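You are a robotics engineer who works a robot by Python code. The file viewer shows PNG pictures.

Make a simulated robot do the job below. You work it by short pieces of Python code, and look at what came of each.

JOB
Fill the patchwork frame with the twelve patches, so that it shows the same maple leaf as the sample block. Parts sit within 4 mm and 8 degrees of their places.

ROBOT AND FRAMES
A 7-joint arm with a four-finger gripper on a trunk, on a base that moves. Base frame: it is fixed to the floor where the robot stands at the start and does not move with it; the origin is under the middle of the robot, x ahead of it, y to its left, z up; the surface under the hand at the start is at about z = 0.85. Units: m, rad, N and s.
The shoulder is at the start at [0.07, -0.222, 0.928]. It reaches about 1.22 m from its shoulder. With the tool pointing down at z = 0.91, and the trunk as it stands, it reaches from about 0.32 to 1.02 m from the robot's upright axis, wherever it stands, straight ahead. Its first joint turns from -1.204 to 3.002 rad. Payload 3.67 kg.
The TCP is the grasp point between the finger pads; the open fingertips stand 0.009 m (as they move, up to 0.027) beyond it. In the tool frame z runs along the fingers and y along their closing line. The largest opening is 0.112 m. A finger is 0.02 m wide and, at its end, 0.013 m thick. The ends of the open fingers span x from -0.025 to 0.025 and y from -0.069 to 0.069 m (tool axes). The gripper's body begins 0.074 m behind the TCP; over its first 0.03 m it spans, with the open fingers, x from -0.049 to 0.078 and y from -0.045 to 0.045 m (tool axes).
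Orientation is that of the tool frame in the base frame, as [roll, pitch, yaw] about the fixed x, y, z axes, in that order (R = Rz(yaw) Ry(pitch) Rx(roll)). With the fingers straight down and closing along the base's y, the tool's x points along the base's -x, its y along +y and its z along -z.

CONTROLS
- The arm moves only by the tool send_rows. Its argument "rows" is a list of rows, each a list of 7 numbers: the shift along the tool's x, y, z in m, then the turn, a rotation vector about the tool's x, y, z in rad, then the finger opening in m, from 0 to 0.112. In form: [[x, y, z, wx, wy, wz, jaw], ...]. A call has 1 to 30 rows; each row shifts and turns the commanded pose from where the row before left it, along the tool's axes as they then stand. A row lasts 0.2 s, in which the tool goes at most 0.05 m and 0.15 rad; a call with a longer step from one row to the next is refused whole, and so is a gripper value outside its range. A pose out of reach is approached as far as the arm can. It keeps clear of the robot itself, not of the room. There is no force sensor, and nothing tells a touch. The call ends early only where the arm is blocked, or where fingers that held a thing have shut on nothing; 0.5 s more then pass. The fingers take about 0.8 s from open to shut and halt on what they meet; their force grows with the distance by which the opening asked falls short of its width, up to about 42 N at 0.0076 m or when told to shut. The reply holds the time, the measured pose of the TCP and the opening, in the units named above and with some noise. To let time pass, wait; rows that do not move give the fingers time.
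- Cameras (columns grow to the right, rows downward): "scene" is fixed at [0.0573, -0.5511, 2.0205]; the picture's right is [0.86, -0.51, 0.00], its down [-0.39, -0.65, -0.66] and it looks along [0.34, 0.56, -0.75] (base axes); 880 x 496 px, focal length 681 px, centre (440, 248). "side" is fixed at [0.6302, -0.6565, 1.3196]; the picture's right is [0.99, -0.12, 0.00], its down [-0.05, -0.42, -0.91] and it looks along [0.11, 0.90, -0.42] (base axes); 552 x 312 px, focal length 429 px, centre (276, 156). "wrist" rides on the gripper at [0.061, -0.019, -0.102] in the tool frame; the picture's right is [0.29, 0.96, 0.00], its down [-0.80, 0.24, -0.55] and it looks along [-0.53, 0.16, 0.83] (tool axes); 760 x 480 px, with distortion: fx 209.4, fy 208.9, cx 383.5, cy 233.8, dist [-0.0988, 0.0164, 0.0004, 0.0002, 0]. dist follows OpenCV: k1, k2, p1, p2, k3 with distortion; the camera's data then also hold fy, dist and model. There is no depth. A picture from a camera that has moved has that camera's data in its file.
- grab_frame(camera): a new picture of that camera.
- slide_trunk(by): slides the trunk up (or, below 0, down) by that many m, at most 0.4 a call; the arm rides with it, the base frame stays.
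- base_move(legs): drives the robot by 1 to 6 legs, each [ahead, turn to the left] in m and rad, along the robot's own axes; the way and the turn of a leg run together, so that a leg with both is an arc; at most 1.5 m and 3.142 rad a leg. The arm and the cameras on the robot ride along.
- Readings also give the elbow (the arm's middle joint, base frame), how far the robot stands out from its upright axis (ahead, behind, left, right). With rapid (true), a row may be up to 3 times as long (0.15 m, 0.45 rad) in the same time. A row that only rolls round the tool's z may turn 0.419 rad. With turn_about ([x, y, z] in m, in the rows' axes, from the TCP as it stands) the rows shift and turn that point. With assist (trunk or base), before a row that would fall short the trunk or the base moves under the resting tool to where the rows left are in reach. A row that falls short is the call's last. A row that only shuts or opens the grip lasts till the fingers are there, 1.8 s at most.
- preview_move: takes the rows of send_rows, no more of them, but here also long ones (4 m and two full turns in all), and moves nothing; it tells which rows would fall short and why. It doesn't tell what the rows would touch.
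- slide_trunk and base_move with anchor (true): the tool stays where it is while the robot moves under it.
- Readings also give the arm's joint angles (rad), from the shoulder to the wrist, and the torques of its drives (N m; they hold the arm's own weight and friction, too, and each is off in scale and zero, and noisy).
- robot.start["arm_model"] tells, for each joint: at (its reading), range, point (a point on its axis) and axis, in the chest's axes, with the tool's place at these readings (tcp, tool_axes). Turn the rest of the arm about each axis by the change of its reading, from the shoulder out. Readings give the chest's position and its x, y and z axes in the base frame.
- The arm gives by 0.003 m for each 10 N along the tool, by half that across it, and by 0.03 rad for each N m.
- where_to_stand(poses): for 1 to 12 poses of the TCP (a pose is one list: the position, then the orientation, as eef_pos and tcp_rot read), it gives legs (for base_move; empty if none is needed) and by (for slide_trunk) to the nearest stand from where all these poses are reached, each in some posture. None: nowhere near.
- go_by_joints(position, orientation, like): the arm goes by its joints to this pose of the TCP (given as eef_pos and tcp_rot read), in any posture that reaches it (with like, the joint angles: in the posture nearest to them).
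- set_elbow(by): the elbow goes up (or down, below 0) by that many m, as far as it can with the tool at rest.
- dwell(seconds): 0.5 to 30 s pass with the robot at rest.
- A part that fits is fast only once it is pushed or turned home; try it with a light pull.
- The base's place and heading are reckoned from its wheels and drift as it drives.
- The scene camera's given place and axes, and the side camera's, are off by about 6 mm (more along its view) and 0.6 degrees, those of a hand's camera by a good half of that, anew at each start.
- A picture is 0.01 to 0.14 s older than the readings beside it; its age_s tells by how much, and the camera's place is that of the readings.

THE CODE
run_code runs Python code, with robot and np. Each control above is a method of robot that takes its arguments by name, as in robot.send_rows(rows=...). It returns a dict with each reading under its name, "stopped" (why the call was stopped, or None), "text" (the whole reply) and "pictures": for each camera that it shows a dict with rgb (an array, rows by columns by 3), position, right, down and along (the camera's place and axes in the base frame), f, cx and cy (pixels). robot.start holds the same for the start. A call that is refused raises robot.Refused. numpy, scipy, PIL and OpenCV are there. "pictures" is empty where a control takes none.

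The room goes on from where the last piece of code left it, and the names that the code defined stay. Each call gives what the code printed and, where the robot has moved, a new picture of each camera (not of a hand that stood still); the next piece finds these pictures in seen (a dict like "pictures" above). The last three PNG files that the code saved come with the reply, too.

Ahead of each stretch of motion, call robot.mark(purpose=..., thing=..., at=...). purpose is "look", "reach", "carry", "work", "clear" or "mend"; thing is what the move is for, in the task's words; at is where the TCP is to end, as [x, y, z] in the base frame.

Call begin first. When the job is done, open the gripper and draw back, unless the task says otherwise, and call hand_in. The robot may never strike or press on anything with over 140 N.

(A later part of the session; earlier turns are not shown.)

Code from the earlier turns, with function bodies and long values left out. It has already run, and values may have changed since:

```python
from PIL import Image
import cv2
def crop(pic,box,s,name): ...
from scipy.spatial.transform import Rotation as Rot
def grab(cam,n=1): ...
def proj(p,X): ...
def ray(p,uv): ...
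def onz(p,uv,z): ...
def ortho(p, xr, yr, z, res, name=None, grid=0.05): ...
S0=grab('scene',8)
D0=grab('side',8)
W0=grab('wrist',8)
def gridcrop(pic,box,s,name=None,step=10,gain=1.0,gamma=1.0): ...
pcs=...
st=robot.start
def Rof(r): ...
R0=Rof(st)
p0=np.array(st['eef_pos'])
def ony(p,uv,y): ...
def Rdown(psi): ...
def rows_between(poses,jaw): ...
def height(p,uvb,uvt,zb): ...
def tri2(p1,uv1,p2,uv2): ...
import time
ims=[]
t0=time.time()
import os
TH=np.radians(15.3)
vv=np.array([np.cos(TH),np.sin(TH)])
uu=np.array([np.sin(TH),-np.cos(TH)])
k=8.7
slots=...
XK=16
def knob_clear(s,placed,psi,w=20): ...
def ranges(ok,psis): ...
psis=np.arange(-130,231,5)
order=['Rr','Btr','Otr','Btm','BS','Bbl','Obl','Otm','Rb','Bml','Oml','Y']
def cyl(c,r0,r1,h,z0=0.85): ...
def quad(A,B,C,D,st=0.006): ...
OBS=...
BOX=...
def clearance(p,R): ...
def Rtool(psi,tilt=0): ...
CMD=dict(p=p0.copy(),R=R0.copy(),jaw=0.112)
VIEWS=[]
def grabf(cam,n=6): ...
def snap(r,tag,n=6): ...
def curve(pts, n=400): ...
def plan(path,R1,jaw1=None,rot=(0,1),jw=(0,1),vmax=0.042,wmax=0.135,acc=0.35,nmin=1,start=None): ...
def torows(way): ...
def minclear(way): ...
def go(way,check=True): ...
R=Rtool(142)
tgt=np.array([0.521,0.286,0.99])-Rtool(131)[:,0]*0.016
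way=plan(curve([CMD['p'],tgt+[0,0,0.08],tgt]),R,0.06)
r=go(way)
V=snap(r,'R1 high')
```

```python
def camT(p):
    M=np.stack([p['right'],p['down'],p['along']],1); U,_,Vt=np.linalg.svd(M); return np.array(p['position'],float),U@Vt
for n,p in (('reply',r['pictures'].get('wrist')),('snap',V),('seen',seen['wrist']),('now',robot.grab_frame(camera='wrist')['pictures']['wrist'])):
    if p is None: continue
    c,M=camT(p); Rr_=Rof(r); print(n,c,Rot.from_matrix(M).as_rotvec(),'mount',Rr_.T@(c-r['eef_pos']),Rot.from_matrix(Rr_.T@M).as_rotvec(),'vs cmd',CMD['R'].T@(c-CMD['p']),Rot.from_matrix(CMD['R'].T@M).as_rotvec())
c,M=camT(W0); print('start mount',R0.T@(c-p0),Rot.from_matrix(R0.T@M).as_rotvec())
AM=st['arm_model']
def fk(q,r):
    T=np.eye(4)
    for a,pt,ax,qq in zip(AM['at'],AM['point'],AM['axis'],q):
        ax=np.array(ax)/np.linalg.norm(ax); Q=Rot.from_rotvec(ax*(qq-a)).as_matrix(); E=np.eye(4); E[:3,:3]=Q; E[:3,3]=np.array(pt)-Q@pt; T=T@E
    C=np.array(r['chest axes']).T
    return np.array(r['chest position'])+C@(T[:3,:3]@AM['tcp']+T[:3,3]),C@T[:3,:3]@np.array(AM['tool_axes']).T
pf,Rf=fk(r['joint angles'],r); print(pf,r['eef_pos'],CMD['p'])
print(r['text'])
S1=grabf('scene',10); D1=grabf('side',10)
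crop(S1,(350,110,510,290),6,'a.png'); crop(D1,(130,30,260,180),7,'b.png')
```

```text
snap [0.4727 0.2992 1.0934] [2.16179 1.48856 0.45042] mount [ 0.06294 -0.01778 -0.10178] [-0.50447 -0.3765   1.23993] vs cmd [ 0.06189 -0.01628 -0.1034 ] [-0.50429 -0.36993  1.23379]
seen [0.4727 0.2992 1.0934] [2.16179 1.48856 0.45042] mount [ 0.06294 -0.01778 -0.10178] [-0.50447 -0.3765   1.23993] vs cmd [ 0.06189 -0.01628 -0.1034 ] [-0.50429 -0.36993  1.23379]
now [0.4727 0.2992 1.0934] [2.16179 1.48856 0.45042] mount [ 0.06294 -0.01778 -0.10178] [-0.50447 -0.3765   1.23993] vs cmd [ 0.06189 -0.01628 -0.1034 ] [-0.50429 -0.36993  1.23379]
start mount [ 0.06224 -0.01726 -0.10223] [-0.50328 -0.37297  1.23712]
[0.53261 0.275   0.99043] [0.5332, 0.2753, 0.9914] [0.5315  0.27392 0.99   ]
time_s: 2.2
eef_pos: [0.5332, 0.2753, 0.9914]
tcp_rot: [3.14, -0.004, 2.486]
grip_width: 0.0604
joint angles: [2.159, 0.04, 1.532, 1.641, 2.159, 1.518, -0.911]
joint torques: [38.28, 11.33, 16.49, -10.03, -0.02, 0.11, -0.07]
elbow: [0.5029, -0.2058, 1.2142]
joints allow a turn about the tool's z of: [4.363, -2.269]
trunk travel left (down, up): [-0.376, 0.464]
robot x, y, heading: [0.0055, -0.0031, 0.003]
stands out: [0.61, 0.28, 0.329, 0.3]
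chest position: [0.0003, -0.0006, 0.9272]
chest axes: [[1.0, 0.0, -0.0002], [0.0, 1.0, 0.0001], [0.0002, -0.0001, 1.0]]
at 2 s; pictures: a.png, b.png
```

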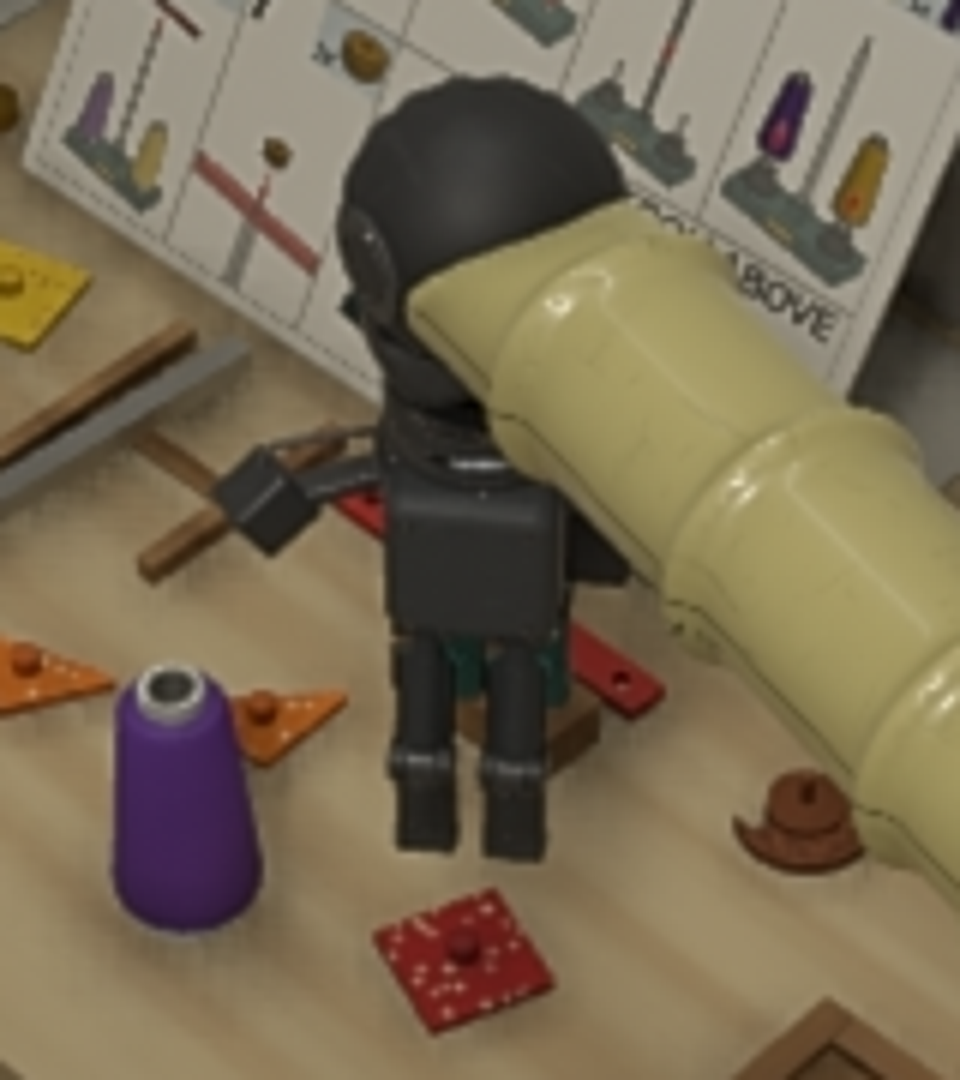

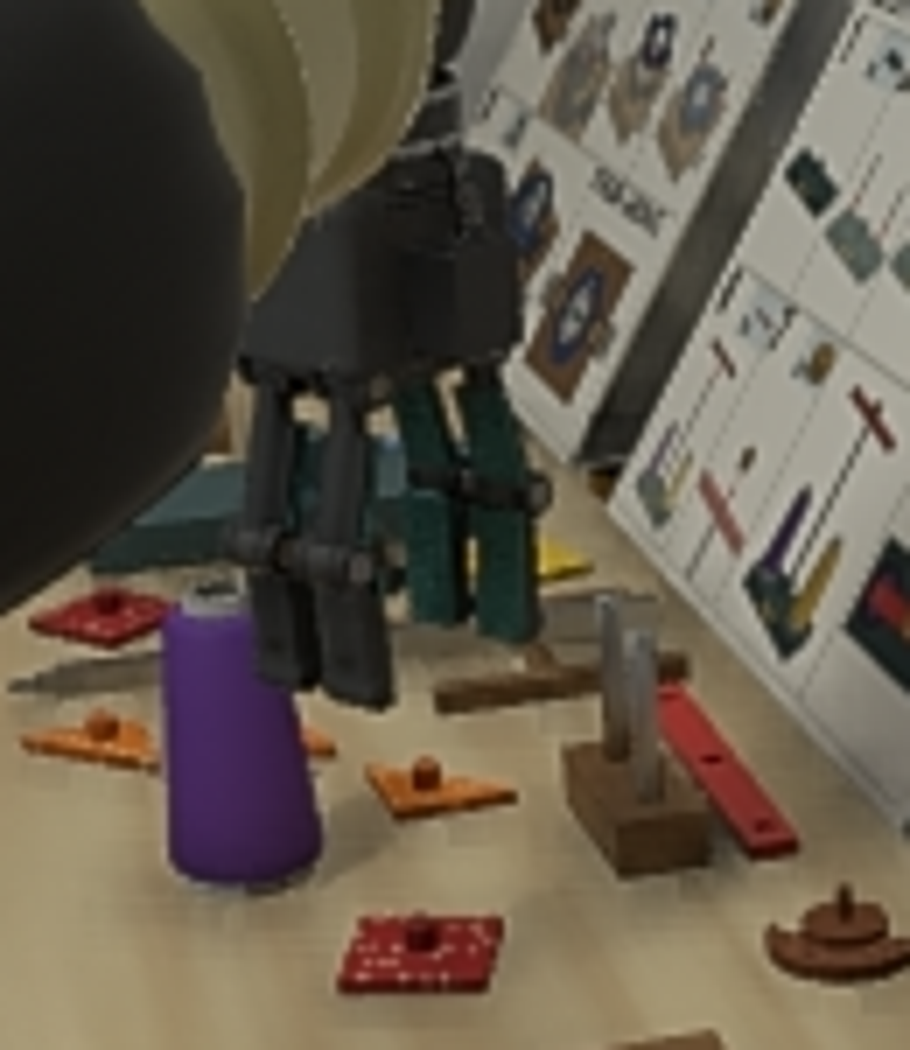

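```python
from scipy.optimize import least_squares
MOUNT_t=np.array([0.0625,-0.0174,-0.1021]); MOUNT_R=Rot.from_rotvec([-0.5038,-0.3745,1.2383]).as_matrix()
def tcp_of(v):
    c,M=camT(v); R=M@MOUNT_R.T; return c-R@MOUNT_t,R
def rv(x): return Rot.from_rotvec(x).as_matrix()
PAR=dict(wc=np.array([-0.0032,0,0,0,0,0.]),scene=np.zeros(6),side=np.zeros(6),zt=np.array([0.851]),th=np.array([0.005]),sq=np.array([0.0512]),tr=np.array([0.0505]),
  F=np.array([0.562,0.078,TH]),Fin=np.array([0.157]),Fw=np.array([0.015]),Fh=np.array([0.014]),Ff=np.array([0.008]),stem=np.array([0.052,-0.052]),stemsz=np.array([0.0512]))
phis=dict(BS=26,B1=-43,O1=-46,B2=-113,B3=54,R1=-4,O2=-118,O3=-144,O4=62,R2=55,Y=30,B4=46)
for n in pcs: PAR[n]=np.array([*pcs[n],np.radians(phis[n])])
PAR['R1'][:2]=[0.524,0.286]
SQ=('BS','R1','R2','Y')
COL=dict(B=np.array([85,130,180.]),O=np.array([215,110,30.]),R=np.array([160,35,35.]),Y=np.array([215,180,45.]),s=np.array([100,145,195.]))
def shape(n,P):
    if n in SQ: h=P['sq'][0]/2; return np.array([[h,h],[-h,h],[-h,-h],[h,-h]])
    L=P['tr'][0]; H=L/np.sqrt(2); return np.array([[2*H/3,0],[-H/3,H],[-H/3,-H]])
def R2d(a): return np.array([[np.cos(a),-np.sin(a)],[np.sin(a),np.cos(a)]])
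def Rz(a): M=np.eye(3); M[:2,:2]=R2d(a); return M
def fuv(P,uv,key='F'):
    F=P[key]; return F[:2]+np.asarray(uv)@R2d(F[2]-np.pi/2).T
def tool_pose(v,P):
    if 'tcp' not in v: v['tcp']=tcp_of(v)
    p,R=v['tcp']; k='d:'+v['tag']
    if k in P: return p+P[k][:3],rv(P[k][3:])@R
    return p,R
def cam_tool(P):
    M=MOUNT_R@rv(P['wc'][3:]); return dict(position=MOUNT_t+P['wc'][:3],right=M[:,0],down=M[:,1],along=M[:,2],f=W0['f'],fy=W0['fy'],cx=W0['cx'],cy=W0['cy'],dist=W0['dist'],M=M)
def cam(v,P):
    if 'dist' in v:
        p,R=tool_pose(v,P); c=cam_tool(P); M=R@c['M']; pos=p+R@c['position']
    else:
        if 'cT' not in v: v['cT']=camT(v)
        pos,M=v['cT']; d=P['scene' if v['f']>600 else 'side']; pos=pos+d[:3]; M=M@rv(d[3:]); c=dict(f=v['f'],cx=v['cx'],cy=v['cy'])
    c.update(position=pos,right=M[:,0],down=M[:,1],along=M[:,2],rgb=v['rgb']); return c
def ring(xy,z): return np.c_[xy,np.full(len(xy),z)]
UN=np.array([[1,1],[-1,1],[-1,-1],[1,-1.]])
def verts(o,v,P):
    # returns bottom ring, top ring (ccw from above)
    zt=P['zt'][0]
    if o=='Fo': xy=fuv(P,UN*(P['Fin'][0]/2+P['Fw'][0])); return ring(xy,zt),ring(xy,zt+P['Fh'][0])
    if o=='Fi': xy=fuv(P,UN*(P['Fin'][0]/2)); return ring(xy,zt+P['Ff'][0]),ring(xy,zt+P['Fh'][0])
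    if o=='stem': xy=fuv(P,UN*P['stemsz'][0]/2+P['stem']); z=zt+P['Ff'][0]; return ring(xy,z),ring(xy,z+P['th'][0])
    n=o.split('@')[0]; s=shape(n,P); q=P[o]
    if '@h' in o:   # in hand: top face pose in the tool frame
        p,R=tool_pose(v,P); Q=R@rv([q[4],q[5],0])@np.diag([1,-1,-1.])@Rz(q[3]); c=p+R@q[:3]
        return ring(s,-P['th'][0])@Q.T+c,ring(s,0)@Q.T+c
    if '@f' in o: xy=fuv(P,s@R2d(q[2]).T+q[:2]); z=zt+P['Ff'][0]
    else: xy=s@R2d(q[2]).T+q[:2]; z=zt
    return ring(xy,z),ring(xy,z+P['th'][0])
LINK=dict(L=0.055,y0=0.018,zmax=0.027)
def ztip(w): return LINK['zmax']-LINK['L']+np.sqrt(LINK['L']**2-(w/2-LINK['y0'])**2)
def gmask(v,P):
    if 'mask' in v: return v['mask']
    m=np.zeros(v['rgb'].shape[:2],np.uint8)
    if 'dist' in v:
        c=cam_tool(P); w=v['r']['grip_width']; zt_=ztip(w)
        cv2.fillPoly(m,[np.array([[20,480],[185,312],[215,295],[240,268],[270,258],[305,268],[325,293],[485,318],[505,306],[535,315],[556,345],[580,370],[665,480]])],1)
        def hull(pts): cv2.fillConvexPoly(m,cv2.convexHull(np.round(proj(c,np.array(pts))).astype(np.int32)),1)
        for s in (1,-1):
            for xa,xb in ((0.0045,0.0255),(-0.0255,-0.0045)):
                hull([[x,s*(w/2+y),zt_-z] for x in (xa,xb) for y,z in ((0,0),(0.009,0),(0.014,0.006),(0.016,0.045),(0,0.046))])
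                kn=[[x,s*(w/2+0.014+0.009*np.cos(a)),zt_-0.049+0.009*np.sin(a)] for x in (xa-0.001,xb+0.002) for a in np.arange(0,6.3,0.5)]
                hull(kn+[[x,s*y,-0.075] for x in (xa,xb) for y in (0.018,0.04)]+[[x,s*w/2,zt_-0.055] for x in (xa,xb)])
        m=cv2.dilate(m,np.ones((3,3),np.uint8))
    v['mask']=m; return m
def occluded(X,c,occ):
    out=np.zeros(len(X),bool)
    for B,T in occ:
        nrm=np.cross(T[1]-T[0],T[2]-T[1]); nrm/=np.linalg.norm(nrm)
        t0=np.zeros(len(X)); t1=np.ones(len(X)); d=c-X
        planes=[(nrm,T[0]),(-nrm,B[0])]+[(np.cross(T[(i+1)%len(T)]-T[i],nrm)/np.linalg.norm(T[(i+1)%len(T)]-T[i]),T[i]) for i in range(len(T))]
        for n_,a in planes:
            f0=(X-a)@n_+0.0001; df=d@n_; df=np.where(np.abs(df)<1e-12,1e-12,df); t=-f0/df
            t0=np.where(df<0,np.maximum(t0,t),t0); t1=np.where(df>0,np.minimum(t1,t),t1)
        out|=t0<t1
    return out
def knob_prism(B,T,r=0.0075):
    c=T.mean(0); e=(T[0]-c)/np.linalg.norm(T[0]-c); n_=T[0]-B[0]; n_/=np.linalg.norm(n_); f=np.cross(n_,e); a=np.arange(8)*np.pi/4
    K=c+r*(np.cos(a)[:,None]*e+np.sin(a)[:,None]*f); return K,K+n_*0.009
def sample(img,uv): return cv2.remap(img,uv[...,0].astype(np.float32),uv[...,1].astype(np.float32),cv2.INTER_CUBIC,borderMode=cv2.BORDER_REPLICATE)
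def measure(v,P,rng=2.5):
    c=cam(v,P); m=gmask(v,P); H,Wd=m.shape; obs=[]; img=v['img']
    G={o:verts(o,v,P) for o in v['objs']}
    rims=[]
    if 'Fi' in G and 'Fo' in G:
        (_,Ti),(Bo,To)=G['Fi'],G['Fo']
        for i in range(4):
            j=(i+1)%4; T=np.array([To[i],To[j],Ti[j],Ti[i]]); B=T.copy(); B[:,2]=Bo[0,2]; rims.append((B,T))
    for o,(B,T) in G.items():
        occ=[G[q] for q in G if q!=o and q not in('Fo','Fi')]+rims+[knob_prism(*G[q]) for q in G if q not in('Fo','Fi','stem')]
        for i in range(len(T)):
            j=(i+1)%len(T); out=np.cross(T[j]-T[i],T[i]-B[i]); out/=np.linalg.norm(out)
            vis=(c['position']-T[i])@out>0
            if o=='Fi': vis=not vis
            a,b=proj(c,np.array([T[i]*.51+T[j]*.49,T[i]*.49+T[j]*.51])); e=(b-a)/np.linalg.norm(b-a); dd=proj(c,B[i]*.51+B[j]*.49)-a; wid=abs(e[0]*dd[1]-e[1]*dd[0])
            if o=='Fi': todo=[(1,'rgb')] if not vis else ([(1,'dark-'),(0,'rgb')] if wid>2.5 else [])
            elif o=='Fo': todo=[(1,'lum')] if not vis else ([(0,'lum')]+([(1,'rgb')] if wid>3 else []))
            elif '@f' in o or o=='stem': todo=[(1,'top')] if (not vis or wid>2.5) else [(1,'top')]
            else: todo=[(1,'bg')] if not vis else ([(0,'bg')]+([(1,'top')] if wid>2.5 else []))
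            for top,kind in todo:
                if (o,i) in v.get('skip',()): continue
                E=T if top else B; ab=proj(c,E[[i,j]]); Lp=np.linalg.norm(ab[1]-ab[0])
                if Lp<6 or min((E[[i,j]]-c['position'])@c['along'])<0.01: continue
                mg=max(2.5/Lp,0.1 if len(T)==3 else 0.04); t=np.linspace(mg,1-mg,int(np.clip(Lp/1.5,5,80))); X=E[i]+t[:,None]*(E[j]-E[i])
                uv=proj(c,X); tg=proj(c,X+1e-3*(E[j]-E[i]))-uv; tg/=np.linalg.norm(tg,axis=1,keepdims=True); nn=np.c_[tg[:,1],-tg[:,0]]
                nn*=np.sign(((proj(c,X+out*1e-3)-uv)*nn).sum(1))[:,None]
                rr=rng if len(todo)==1 else min(rng,max(1.25,wid/2))
                s=np.arange(-rr-1,rr+1.01,0.25); U=uv[:,None]+s[None,:,None]*nn[:,None]
                dX=X-c['position']; ok=(U[...,0].min(1)>2)&(U[...,0].max(1)<Wd-3)&(U[...,1].min(1)>2)&(U[...,1].max(1)<H-3)&(dX@c['along']/np.linalg.norm(dX,axis=1)>0.5)
                Ui=np.round(uv[:,None]+np.array([-2,0,2.])[None,:,None]*nn[:,None]).astype(int); ok&=m[np.clip(Ui[...,1],0,H-1),np.clip(Ui[...,0],0,Wd-1)].max(1)==0
                px=np.linalg.norm(dX,axis=1).mean()/c['f']
                ok&=~occluded(X,c['position'],occ)
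                held=[G[q] for q in G if '@h' in q and q!=o]
                if held:
                    for sg in (-2.5,2.5): ok&=~occluded(X+sg*px*out,c['position'],held)
                if ok.sum()<3: continue
                t,uv,nn,U=t[ok],uv[ok],nn[ok],U[ok]; C=sample(img,U).astype(float); D=C[:,4:]-C[:,:-4]; sc=s[2:-2]
                if kind=='bg':
                    pc=COL[o[0]]/np.linalg.norm(COL[o[0]]); bg=np.median(C[:,-1],0); w=bg-pc*(bg@pc); w/=np.linalg.norm(w); g=D@w
                elif kind=='top':
                    pc=COL[o[0]]/np.linalg.norm(COL[o[0]]); ci=np.median(C[:,0],0); co=np.median(C[:,np.argmin(np.abs(s-1.0))],0); 
                    w=dict(B=[-.3,.3,.9],s=[-.3,.3,.9],O=[.95,.1,-.3],R=[.8,-.55,-.2],Y=[.6,.7,-.4])[o[0]] if ('@f' in o or o=='stem') else pc
                    g=-D@np.array(w)
                elif kind=='lum': g=D.sum(2)/1.73
                elif kind=='dark-': g=np.linalg.norm(D,axis=2)
                else: g=np.linalg.norm(D,axis=2)
                k=np.argmax(g[:,1:-1],1)+1; ii=np.arange(len(k)); g0,g1,g2=g[ii,k-1],g[ii,k],g[ii,k+1]
                good=(g1>=g0)&(g1>=g2)&(g1>6)&(k>1)&(k<len(sc)-2)
                win=np.abs(sc[None]-sc[k][:,None])<=1.0; wg=np.maximum(g-0.5*g1[:,None],0)*win; off=(wg*sc).sum(1)/np.maximum(wg.sum(1),1e-9)
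                if good.sum()<3: continue
                obs.append(dict(o=o,i=i,top=top,t=t[good],uv=(uv+off[:,None]*nn)[good],n=nn[good],kind=kind,vis=vis))
    v['obs']=obs; return obs
def vres(v,P):
    if not v['obs']: return np.zeros(0)
    c=cam(v,P); G={}; Xs=[]
    for ob in v['obs']:
        if ob['o'] not in G: G[ob['o']]=verts(ob['o'],v,P)
        E=G[ob['o']][ob['top']]; i=ob['i']; Xs.append(E[i]+ob['t'][:,None]*(E[(i+1)%len(E)]-E[i]))
    return ((proj(c,np.concatenate(Xs))-np.concatenate([o['uv'] for o in v['obs']]))*np.concatenate([o['n'] for o in v['obs']])).sum(1)
PRIOR=dict(wc=(np.zeros(6),np.r_[[0.004]*3,[0.007]*3]),scene=(np.zeros(6),np.r_[[0.01]*3,[0.012]*3]),side=(np.zeros(6),np.r_[[0.01]*3,[0.012]*3]))
DSIG=np.r_[[0.0003]*3,[0.001]*3]
def depends(v,k):
    if k.startswith('d:'): return k=='d:'+v['tag']
    if k=='wc': return 'dist' in v
    if k in('scene','side'): return 'dist' not in v and (v['f']>600)==(k=='scene')
    if k.split('@')[0] in pcs: return k in v['objs']
    return True
def fit(views,free,P=None,rngs=(4,2.5,1.75),extra=None,verbose=True):
    P=PAR if P is None else P
    for k in free:
        if k.startswith('d:') and k not in P: P[k]=np.zeros(6)
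    idx=[(k,i) for k in free for i in range(len(P[k]))]; init={k:P[k].copy() for k in free}
    for rg in rngs:
        for v in views: measure(v,P,rg)
        for it in range(4):
            Hm=np.zeros((len(idx),len(idx))); b=np.zeros(len(idx))
            for v in views:
                r0=vres(v,P)
                if len(r0)==0: continue
                J=np.zeros((len(r0),len(idx)))
                for a,(k,i) in enumerate(idx):
                    if depends(v,k): P[k][i]+=1e-6; J[:,a]=(vres(v,P)-r0)/1e-6; P[k][i]-=1e-6
                we=np.concatenate([np.full(len(o['t']),1/(0.25**2+0.12**2*len(o['t']))) for o in v['obs']])
                w=we/(1+(r0/(0.3 if (it>0 and rg<3) else rg/3))**2); Hm+=J.T@(J*w[:,None]); b+=J.T@(w*r0)
            if extra:
                r0=extra(P); J=np.zeros((len(r0),len(idx)))
                for a,(k,i) in enumerate(idx): P[k][i]+=1e-6; J[:,a]=(extra(P)-r0)/1e-6; P[k][i]-=1e-6
                Hm+=J.T@J; b+=J.T@r0
            for a,(k,i) in enumerate(idx):
                if k in PRIOR: mu,sg=PRIOR[k][0][i],PRIOR[k][1][i]
                elif k.startswith('d:'): mu,sg=0,DSIG[i]
                else: mu,sg=init[k][i],(0.1 if i==2 else 0.01)
                Hm[a,a]+=1/sg**2; b[a]+=(P[k][i]-mu)/sg**2
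            dx=-np.linalg.solve(Hm,b)
            for a,(k,i) in enumerate(idx): P[k][i]+=dx[a]
    sd=np.sqrt(np.diag(np.linalg.inv(Hm)))
    if verbose:
        for v in views:
            r0=vres(v,P); print(' ',v['tag'],len(r0),'med|r|',np.median(np.abs(r0)).round(3) if len(r0) else None,end=';')
        print()
        for k in free: print('  ',k,(P[k]*1000).round(2),'+-',(np.array([sd[a] for a,(kk,i) in enumerate(idx) if kk==k])*1000).round(2))
    return P
def overlay(v,box,s,name,P=None,gamma=0.85,pts=True,mask=False):
    P=PAR if P is None else P
    im=gridcrop(v,box,s,step=1000,gamma=gamma); c=cam(v,P); o0=np.array(box[:2])
    f=lambda uv:np.round(np.clip((uv-o0+0.5)*s-0.5,-1e5,1e5)*16).astype(np.int32)
    for o in v['objs']:
        B,T=verts(o,v,P)
        for E,col in ((T,(0,255,0)),(B,(0,160,255))):
            for i in range(len(E)):
                X=E[i]+np.linspace(0,1,20)[:,None]*(E[(i+1)%len(E)]-E[i])
                if E is B:
                    out=np.cross(T[(i+1)%len(E)]-T[i],T[i]-B[i])
                    if ((c['position']-T[i])@out>0)==(o=='Fi'): continue
                if ((X-c['position'])@c['along']).min()>0.02: cv2.polylines(im,[f(proj(c,X))],False,col,1,cv2.LINE_AA,4)
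    if pts:
        for ob in v.get('obs',[]):
            for q in f(ob['uv']): cv2.circle(im,(int(q[0]),int(q[1])),20,(255,0,255),-1,cv2.LINE_AA,4)
    if mask:
        cs,_=cv2.findContours(gmask(v,P),cv2.RETR_LIST,cv2.CHAIN_APPROX_NONE)
        for q in cs: cv2.polylines(im,[f(q[:,0].astype(float))],True,(255,255,0),1,cv2.LINE_AA,4)
    Image.fromarray(im).save(name)
S1['tag']='S1'; D1['tag']='D1'
S1['objs']=['BS','O1','B2','B3','R1','O3','O4','R2','Y','B4','Fo','Fi','stem']; D1['objs']=['BS','B1','O1','B2','R1','Fo','Fi','stem','O2']
VIEWS[0]['objs']=['R1','O2','O3','O4','R2','B4','B3','B2','Fo','Fi','stem']; VIEWS[1]['objs']=['R1','O2','O3','B2','Fo','Fi','stem']
PAR['side'][:3]=[-0.005,-0.012,-0.004]
overlay(S1,(260,100,700,430),3,'a.png'); overlay(D1,(130,110,440,300),4,'b.png'); overlay(VIEWS[1],(130,0,630,340),3,'c.png',mask=True)
```

```text
at 2 s; pictures: a.png, b.png, c.png
```

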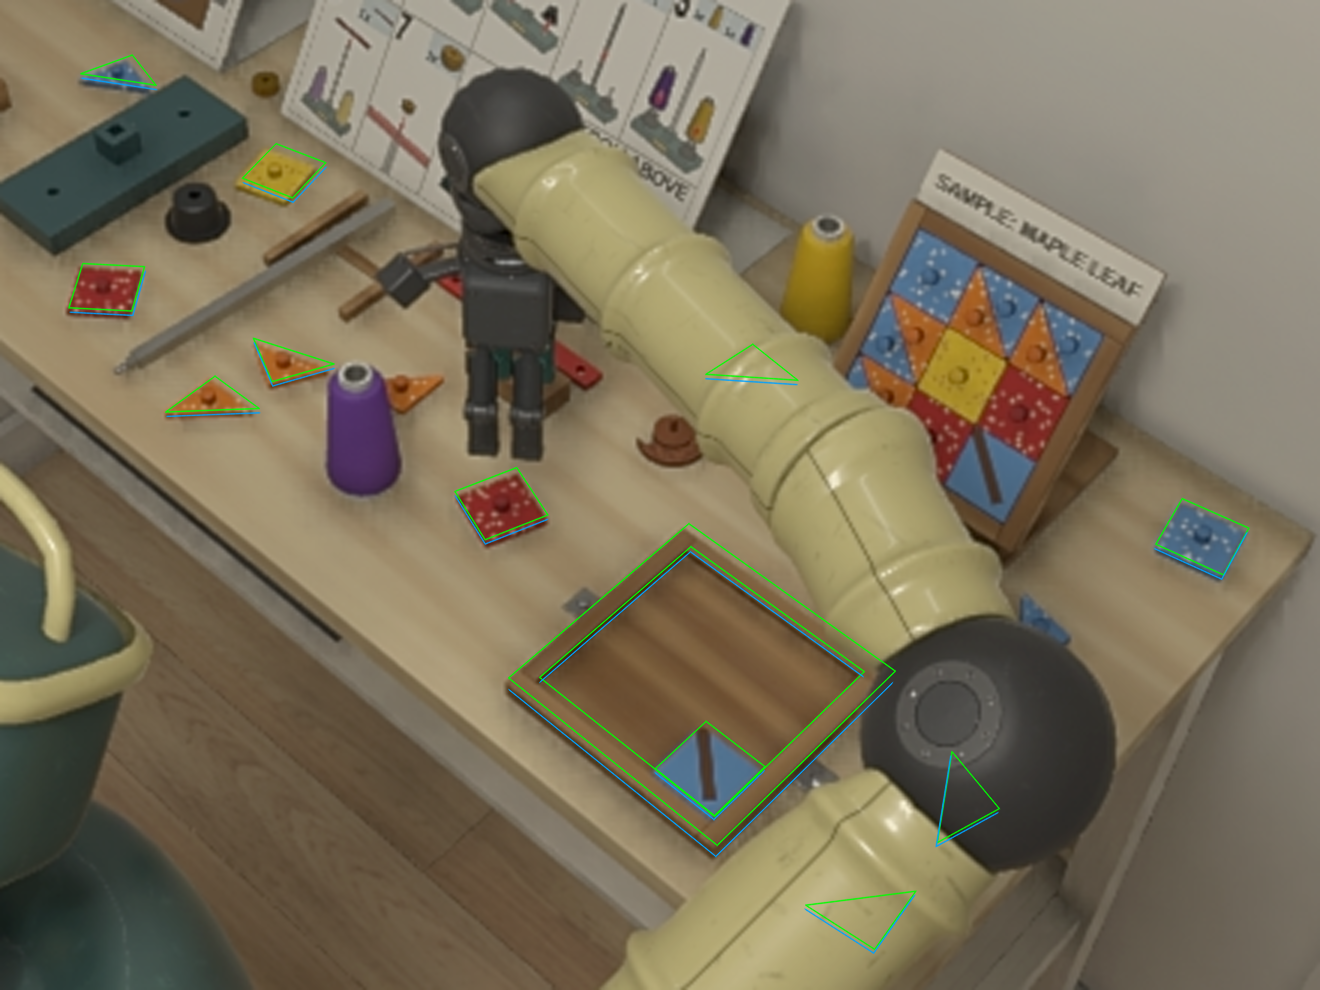

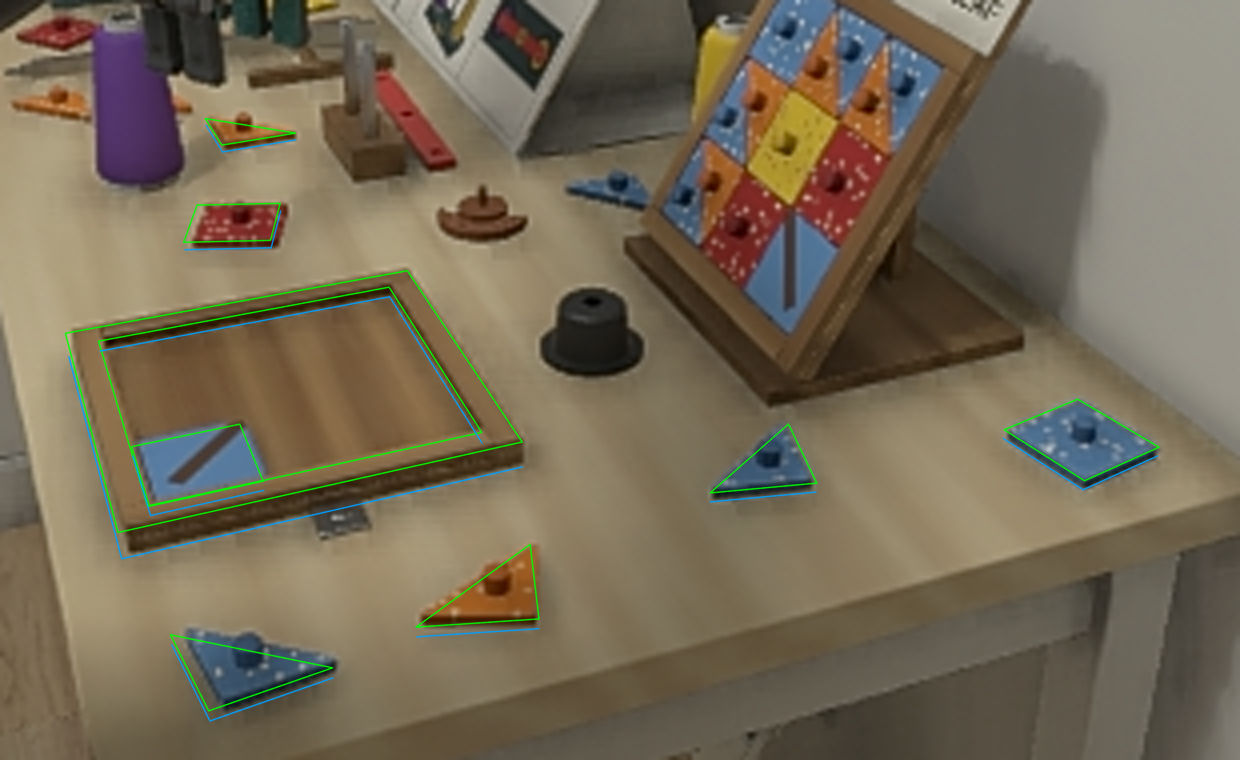

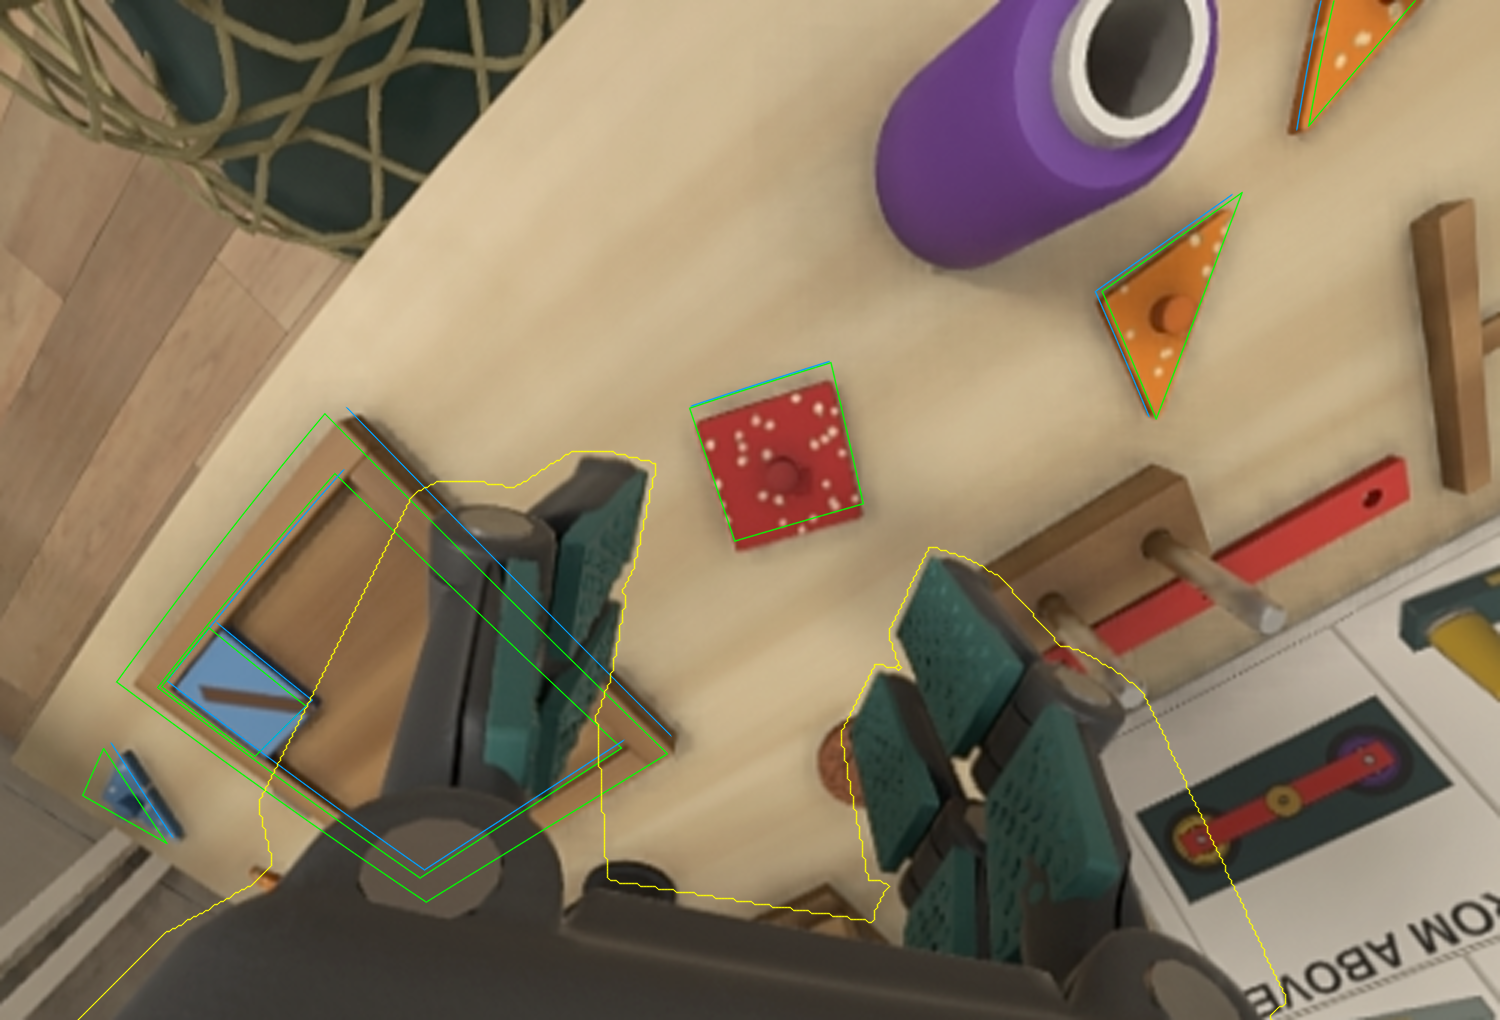

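```python
def onx(p,uv,x):
    d=ray(p,uv); o=p['position']; t=(x-o[0])/d[...,0]; return o+t[...,None]*d
ct=cam_tool(PAR)
for x in (0.025,0.027,0.029): print(x,onx(ct,np.array([[273,289],[529,333],[200.5,170],[554,262],[295.5,174],[492,228]]),x).round(4).tolist())
gridcrop(VIEWS[1],(265,140,365,270),8,'a.png',gamma=0.7)
gridcrop(VIEWS[1],(405,175,515,305),8,'b.png',gamma=0.7)
```

```text
0.025 [[0.025, -0.0287, -0.0763], [0.025, 0.0301, -0.0759], [0.025, -0.0704, -0.0375], [0.025, 0.0725, -0.0364], [0.025, -0.0438, -0.0209], [0.025, 0.0469, -0.0197]]
0.027 [[0.027, -0.028, -0.0778], [0.027, 0.0273, -0.0774], [0.027, -0.0673, -0.0413], [0.027, 0.0672, -0.0402], [0.027, -0.0423, -0.0257], [0.027, 0.0431, -0.0245]]
0.029 [[0.029, -0.0273, -0.0793], [0.029, 0.0245, -0.0789], [0.029, -0.0642, -0.045], [0.029, 0.062, -0.044], [0.029, -0.0407, -0.0304], [0.029, 0.0394, -0.0293]]
at 2 s; pictures: a.png, b.png
```

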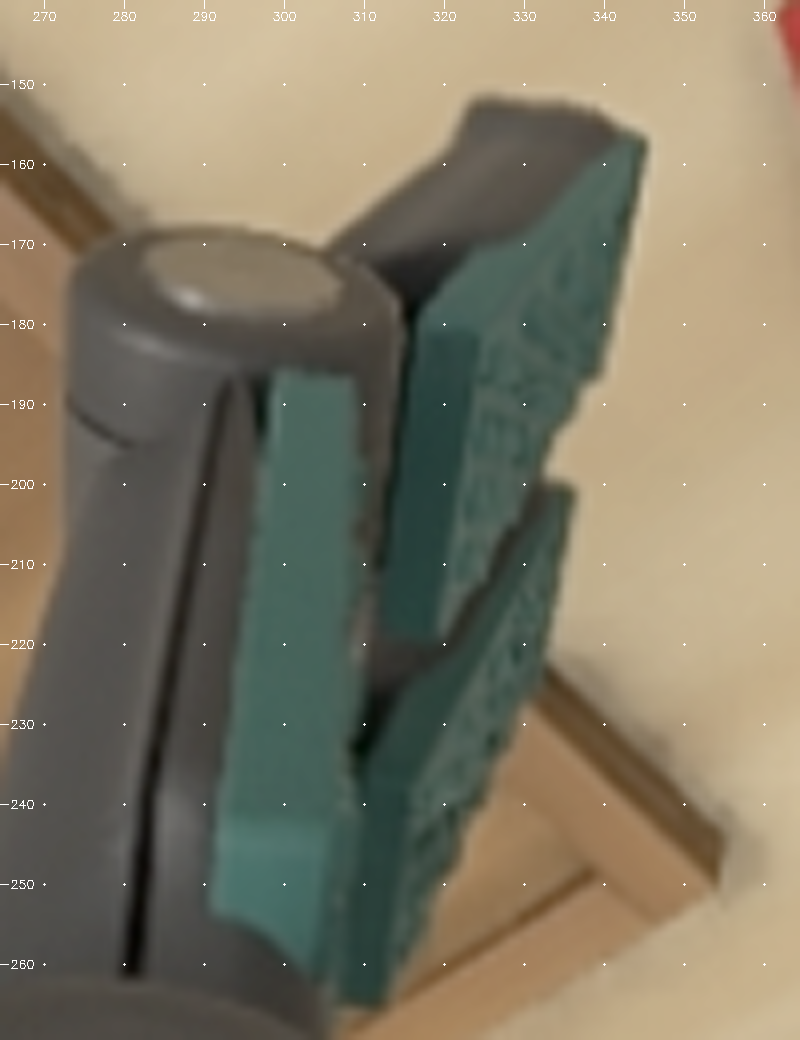

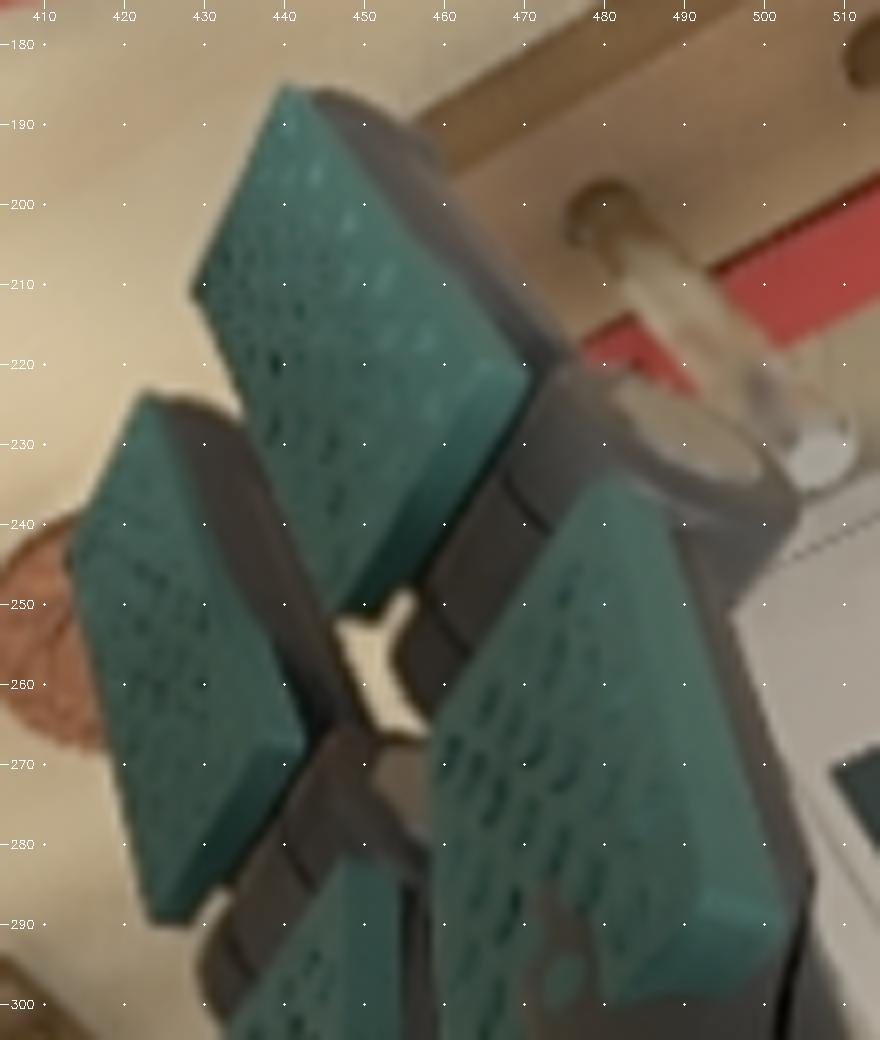

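```python
LINK.update(L=0.055,y0=0.0156,zmax=0.0268)
def gmask(v,P):
    if 'mask' in v: return v['mask']
    m=np.zeros(v['rgb'].shape[:2],np.uint8)
    if 'dist' in v:
        c=cam_tool(P); w=v['r']['grip_width']; zt_=ztip(w)
        cv2.fillPoly(m,[np.array([[20,480],[185,312],[215,295],[240,268],[270,258],[305,268],[325,293],[485,318],[505,306],[535,315],[556,345],[580,370],[665,480]])],1)
        def hull(pts): cv2.fillConvexPoly(m,cv2.convexHull(np.round(proj(c,np.array(pts))).astype(np.int32)),1)
        for s in (1,-1):
            for xa,xb in ((0.0048,0.0252),(-0.0252,-0.0048)):
                hull([[x,s*(w/2+y),zt_-z] for x in (xa,xb) for y,z in ((0,0),(0.012,0),(0.013,0.006),(0.013,0.045),(0,0.046))])
                kn=[[x,s*(w/2+0.012+0.007*np.cos(a)),zt_-0.0495+0.007*np.sin(a)] for x in (xa-0.001,xb+0.0012) for a in np.arange(0,6.3,0.5)]
                hull(kn)
                hull([[x,s*y,-0.073] for x in (xa,xb-0.001) for y in (0.02,0.034)]+[[x,s*(w/2+y),zt_-0.053] for x in (xa,xb-0.001) for y in (0.005,0.018)])
        m=cv2.dilate(m,np.ones((3,3),np.uint8))
    v['mask']=m; return m
for v in VIEWS: v.pop('mask',None)
XS=np.array([0.025,0.005,-0.005,-0.025])
PADS=[(0.112,np.array([[292.7,150.3],[290,185.2],[288.9,200.8],[287.3,228.2]]),np.array([[485,205.6],[469.1,232],[461.5,244.7],[448.1,265.5]])),
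      (0.0602,np.array([[345.6,156.7],[339.4,186.6],[336.8,200.3],[332,225.5]]),np.array([[439.8,184.5],[428,211],[422.6,223],[412.4,245.5]]))]
PAR['zmax']=np.array([0.0268]); PRIOR['zmax']=([0.0268],[0.0004]); PAR['pw']=np.zeros(1); PRIOR['pw']=([0],[0.0004])
def padres(P):
    c=cam_tool(P); out=[]
    for w,Lp,Rp in PADS:
        for s,U in ((-1,Lp),(1,Rp)):
            X=np.c_[XS+np.array([1,-1,1,-1])*P['pw'][0],np.full(4,s*w/2),np.full(4,ztip(w)-LINK['zmax']+P['zmax'][0])]; d=(proj(c,X)-U).ravel()/0.6; out.append(d[np.isfinite(d)])
    return np.concatenate(out)
S0['img']=S0['rgb'].astype(np.float32); S0['tag']='S0'; S0['objs']=['B1','O1','B2','BS','B3']; S0['skip']=[]
S1['objs']=['BS','R1','O3','O4','R2','Y','B4','Fo','Fi','stem']
VIEWS[1]['objs']=['R1','O2','O3']; VIEWS[0]['objs']=['R1','O2','O3','O4','R2','B4','B3']
PAR['R1'][:2]=[0.528,0.286]; PAR['zt'][0]=0.853
fit(VIEWS[:2],['wc','zt','R1','O2','O3','O4','R2','B4','B3','zmax','pw','sq','tr'],rngs=(6,4,2.5,1.75),extra=padres); print(padres(PAR).round(1))
overlay(VIEWS[0],(130,100,580,290),3.5,'a.png'); overlay(VIEWS[1],(130,0,630,340),3,'c.png',mask=True)
```

```text
start 339 med|r| 0.099;  R1 high 328 med|r| 0.126;
   wc [-2.9   0.63  0.94 -4.1  -6.2   2.34] +- [0.21 0.2  0.46 1.12 1.28 1.63]
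   zt [848.52] +- [0.83]
   R1 [530.34 284.29 -79.45] +- [0.32 0.2  5.67]
   O2 [  524.07   426.15 -2042.92] +- [0.48 0.51 6.24]
   O3 [  457.87   495.04 -2552.62] +- [0.55 0.72 8.93]
   O4 [ 391.61  490.69 1066.11] +- [ 0.6   0.63 13.22]
   R2 [370.87 643.6  951.88] +- [ 0.77  0.96 13.02]
   B4 [490.02 889.48 828.59] +- [ 1.37  1.82 22.39]
   B3 [765.57 304.   964.02] +- [ 0.96  0.73 20.72]
   zmax [26.78] +- [0.4]
   pw [-0.08] +- [0.1]
   sq [50.84] +- [0.19]
   tr [50.64] +- [0.24]
[-0.7 -0.2 -0.2 -0.1  0.1  0.3  0.5  0.1  0.1  0.8 -0.3  1.1 -0.1  0.2  0.   0.9  0.6 -0.8  0.7  0.1  0.5  0.6  0.7 -0.5  0.2 -0.7 -0.4 -0.5 -0.9
  0.  -0.6 -1.4]
at 2 s; pictures: a.png, c.png
```

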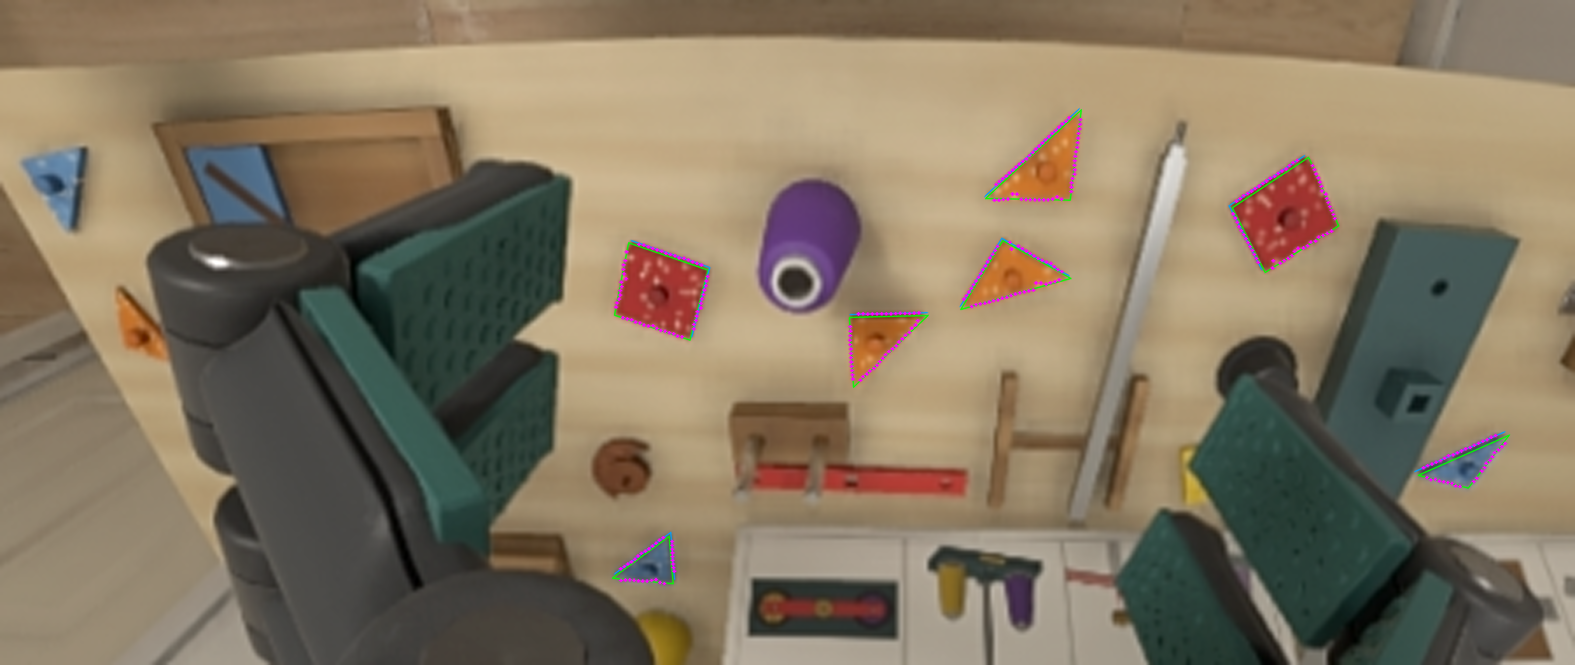

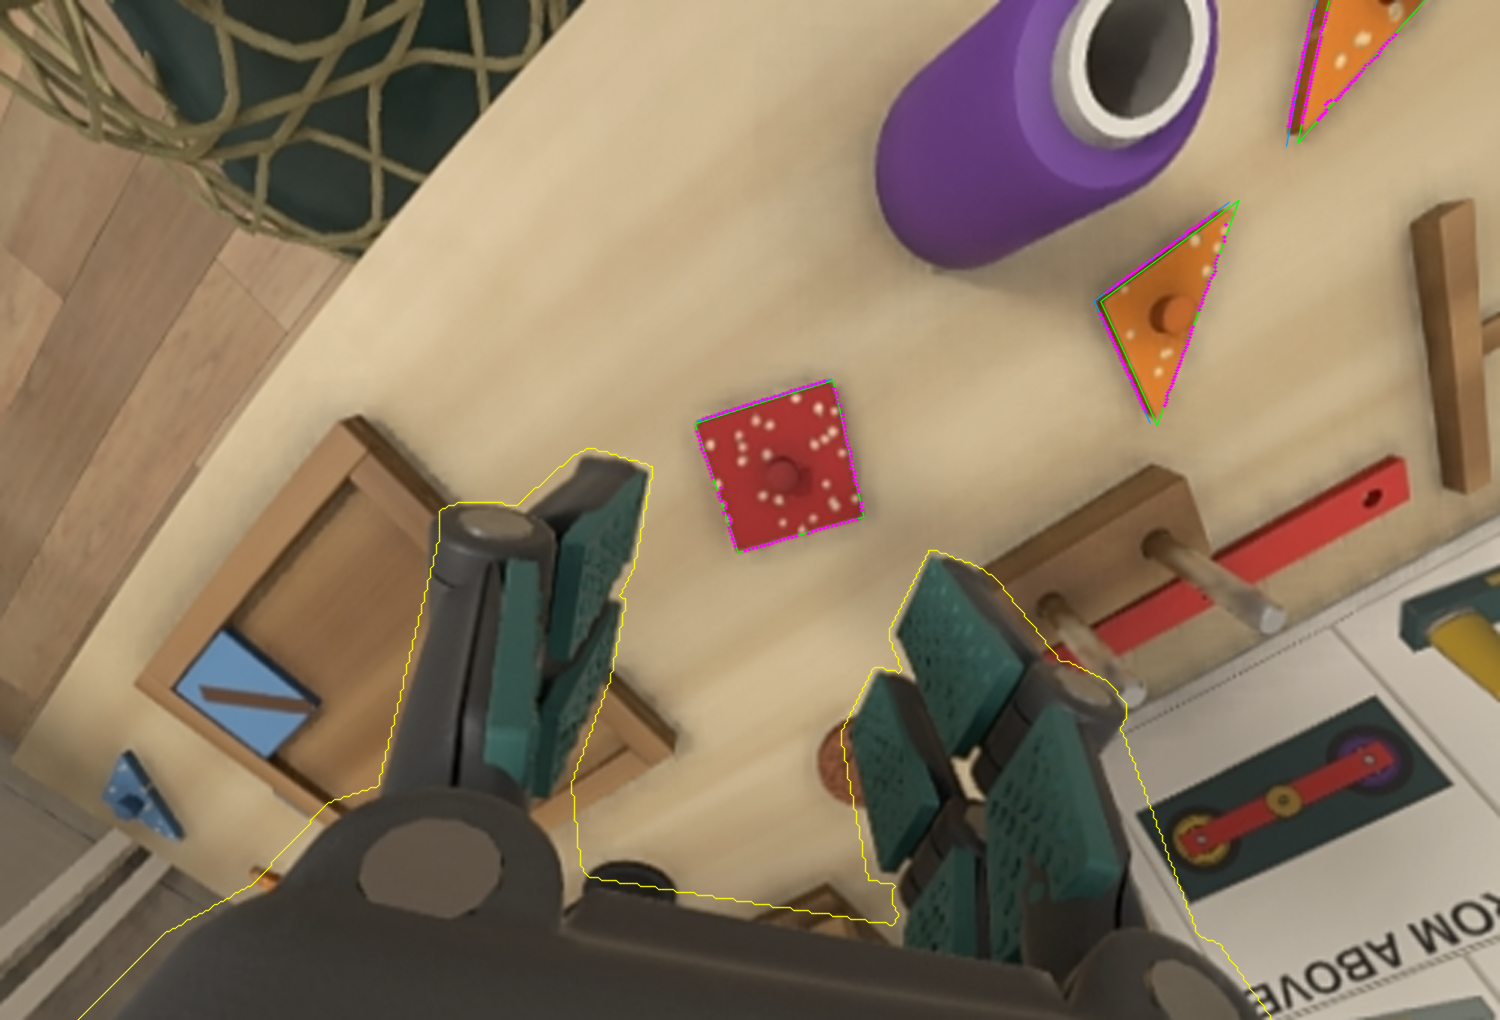

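```python
XK=0.0165
R=Rtool(131); tgt=np.array([*PAR['R1'][:2],0.903])-R[:,0]*XK-[0.001,0.001,0]
robot.mark(purpose='reach',thing='red square patch',at=[float(tgt[0]),float(tgt[1]),0.882])
way=plan(curve([CMD['p'],tgt+[0,0,0.03],tgt]),R,0.026); print(minclear(way))
r=go(way); V=snap(r,'R1 hover')
def show_mounts():
    for v in VIEWS:
        p,R=tcp_of(v); r=v['r']; print(v['tag'],'read-cam',((np.array(r['eef_pos'])-p)*1000).round(2),(Rot.from_matrix(Rof(r)@R.T).as_rotvec()*1000).round(1),'cam-cmd',((p-v['cmd']['p'])*1000).round(2),(Rot.from_matrix(R@v['cmd']['R'].T).as_rotvec()*1000).round(1))
show_mounts()
V['objs']=['R1','O2']
fit(VIEWS,['wc','zt','R1','O2','O3','O4','R2','B4','B3','zmax','pw','sq','tr','th']+['d:'+v['tag'] for v in VIEWS],rngs=(4,2.5,1.75),extra=padres)
overlay(V,(130,0,630,340),3,'c.png',mask=True)
gridcrop(V,(320,130,460,270),8,'a.png',gamma=0.7)
```

```text
(np.float64(38.4), 'purple')
4 rows; stopped None t 3.5 pos [0.541, 0.2721, 0.9036] err mm [0.8 1.3 0.6] rot err [-0.0002  0.0033  0.0046] grip 0.0262 
  q [2.122, 0.035, 1.419, 1.712, 2.11, 1.388, -0.707] elbow [0.5178, -0.2016, 1.1966] chest [0.0004, 0.0002, 0.9281]
start read-cam [-0.11 -0.24 -0.05] [-0.1 -1.2 -1.5] cam-cmd [0.11 0.24 0.05] [0.1 1.2 1.5]
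R1 high read-cam [0.5  0.26 0.22] [1.  1.2 2.1] cam-cmd [1.2  1.11 1.18] [2.7 1.  5.6]
R1 hover read-cam [-0.62  1.06  0.95] [0.3 0.3 2. ] cam-cmd [ 1.46  0.21 -0.35] [-0.5  3.   2.7]
  start 335 med|r| 0.115;  R1 high 328 med|r| 0.098;  R1 hover 325 med|r| 0.079;
   wc [-3.08  0.73  0.83 -2.41 -6.54  2.84] +- [0.24 0.25 0.47 1.55 1.64 1.66]
   zt [847.06] +- [0.78]
   R1 [530.2  283.85 -81.01] +- [0.36 0.29 3.53]
   O2 [  524.05   426.05 -2040.91] +- [0.47 0.44 3.71]
   O3 [  457.85   495.19 -2555.5 ] +- [0.56 0.59 8.43]
   O4 [ 391.48  490.94 1064.39] +- [ 0.6   0.56 13.8 ]
   R2 [370.79 644.23 951.37] +- [ 0.79  0.83 13.14]
   B4 [490.49 890.3  829.99] +- [ 1.38  1.56 22.14]
   B3 [765.67 303.53 962.11] +- [ 1.04  0.76 21.13]
   zmax [26.79] +- [0.4]
   pw [-0.08] +- [0.1]
   sq [50.93] +- [0.17]
   tr [50.12] +- [0.19]
   th [5.66] +- [0.13]
   d:start [ 0.04  0.02  0.07  0.14 -0.28 -0.17] +- [0.29 0.29 0.29 0.96 0.95 0.88]
   d:R1 high [-0.09 -0.36 -0.23 -0.79  0.16  0.08] +- [0.23 0.23 0.25 0.9  0.94 0.81]
   d:R1 hover [ 0.04  0.33  0.16  0.61 -0.    0.16] +- [0.25 0.24 0.26 0.94 0.99 0.84]
at 3 s; pictures: scene, wrist, side, c.png, a.png
```

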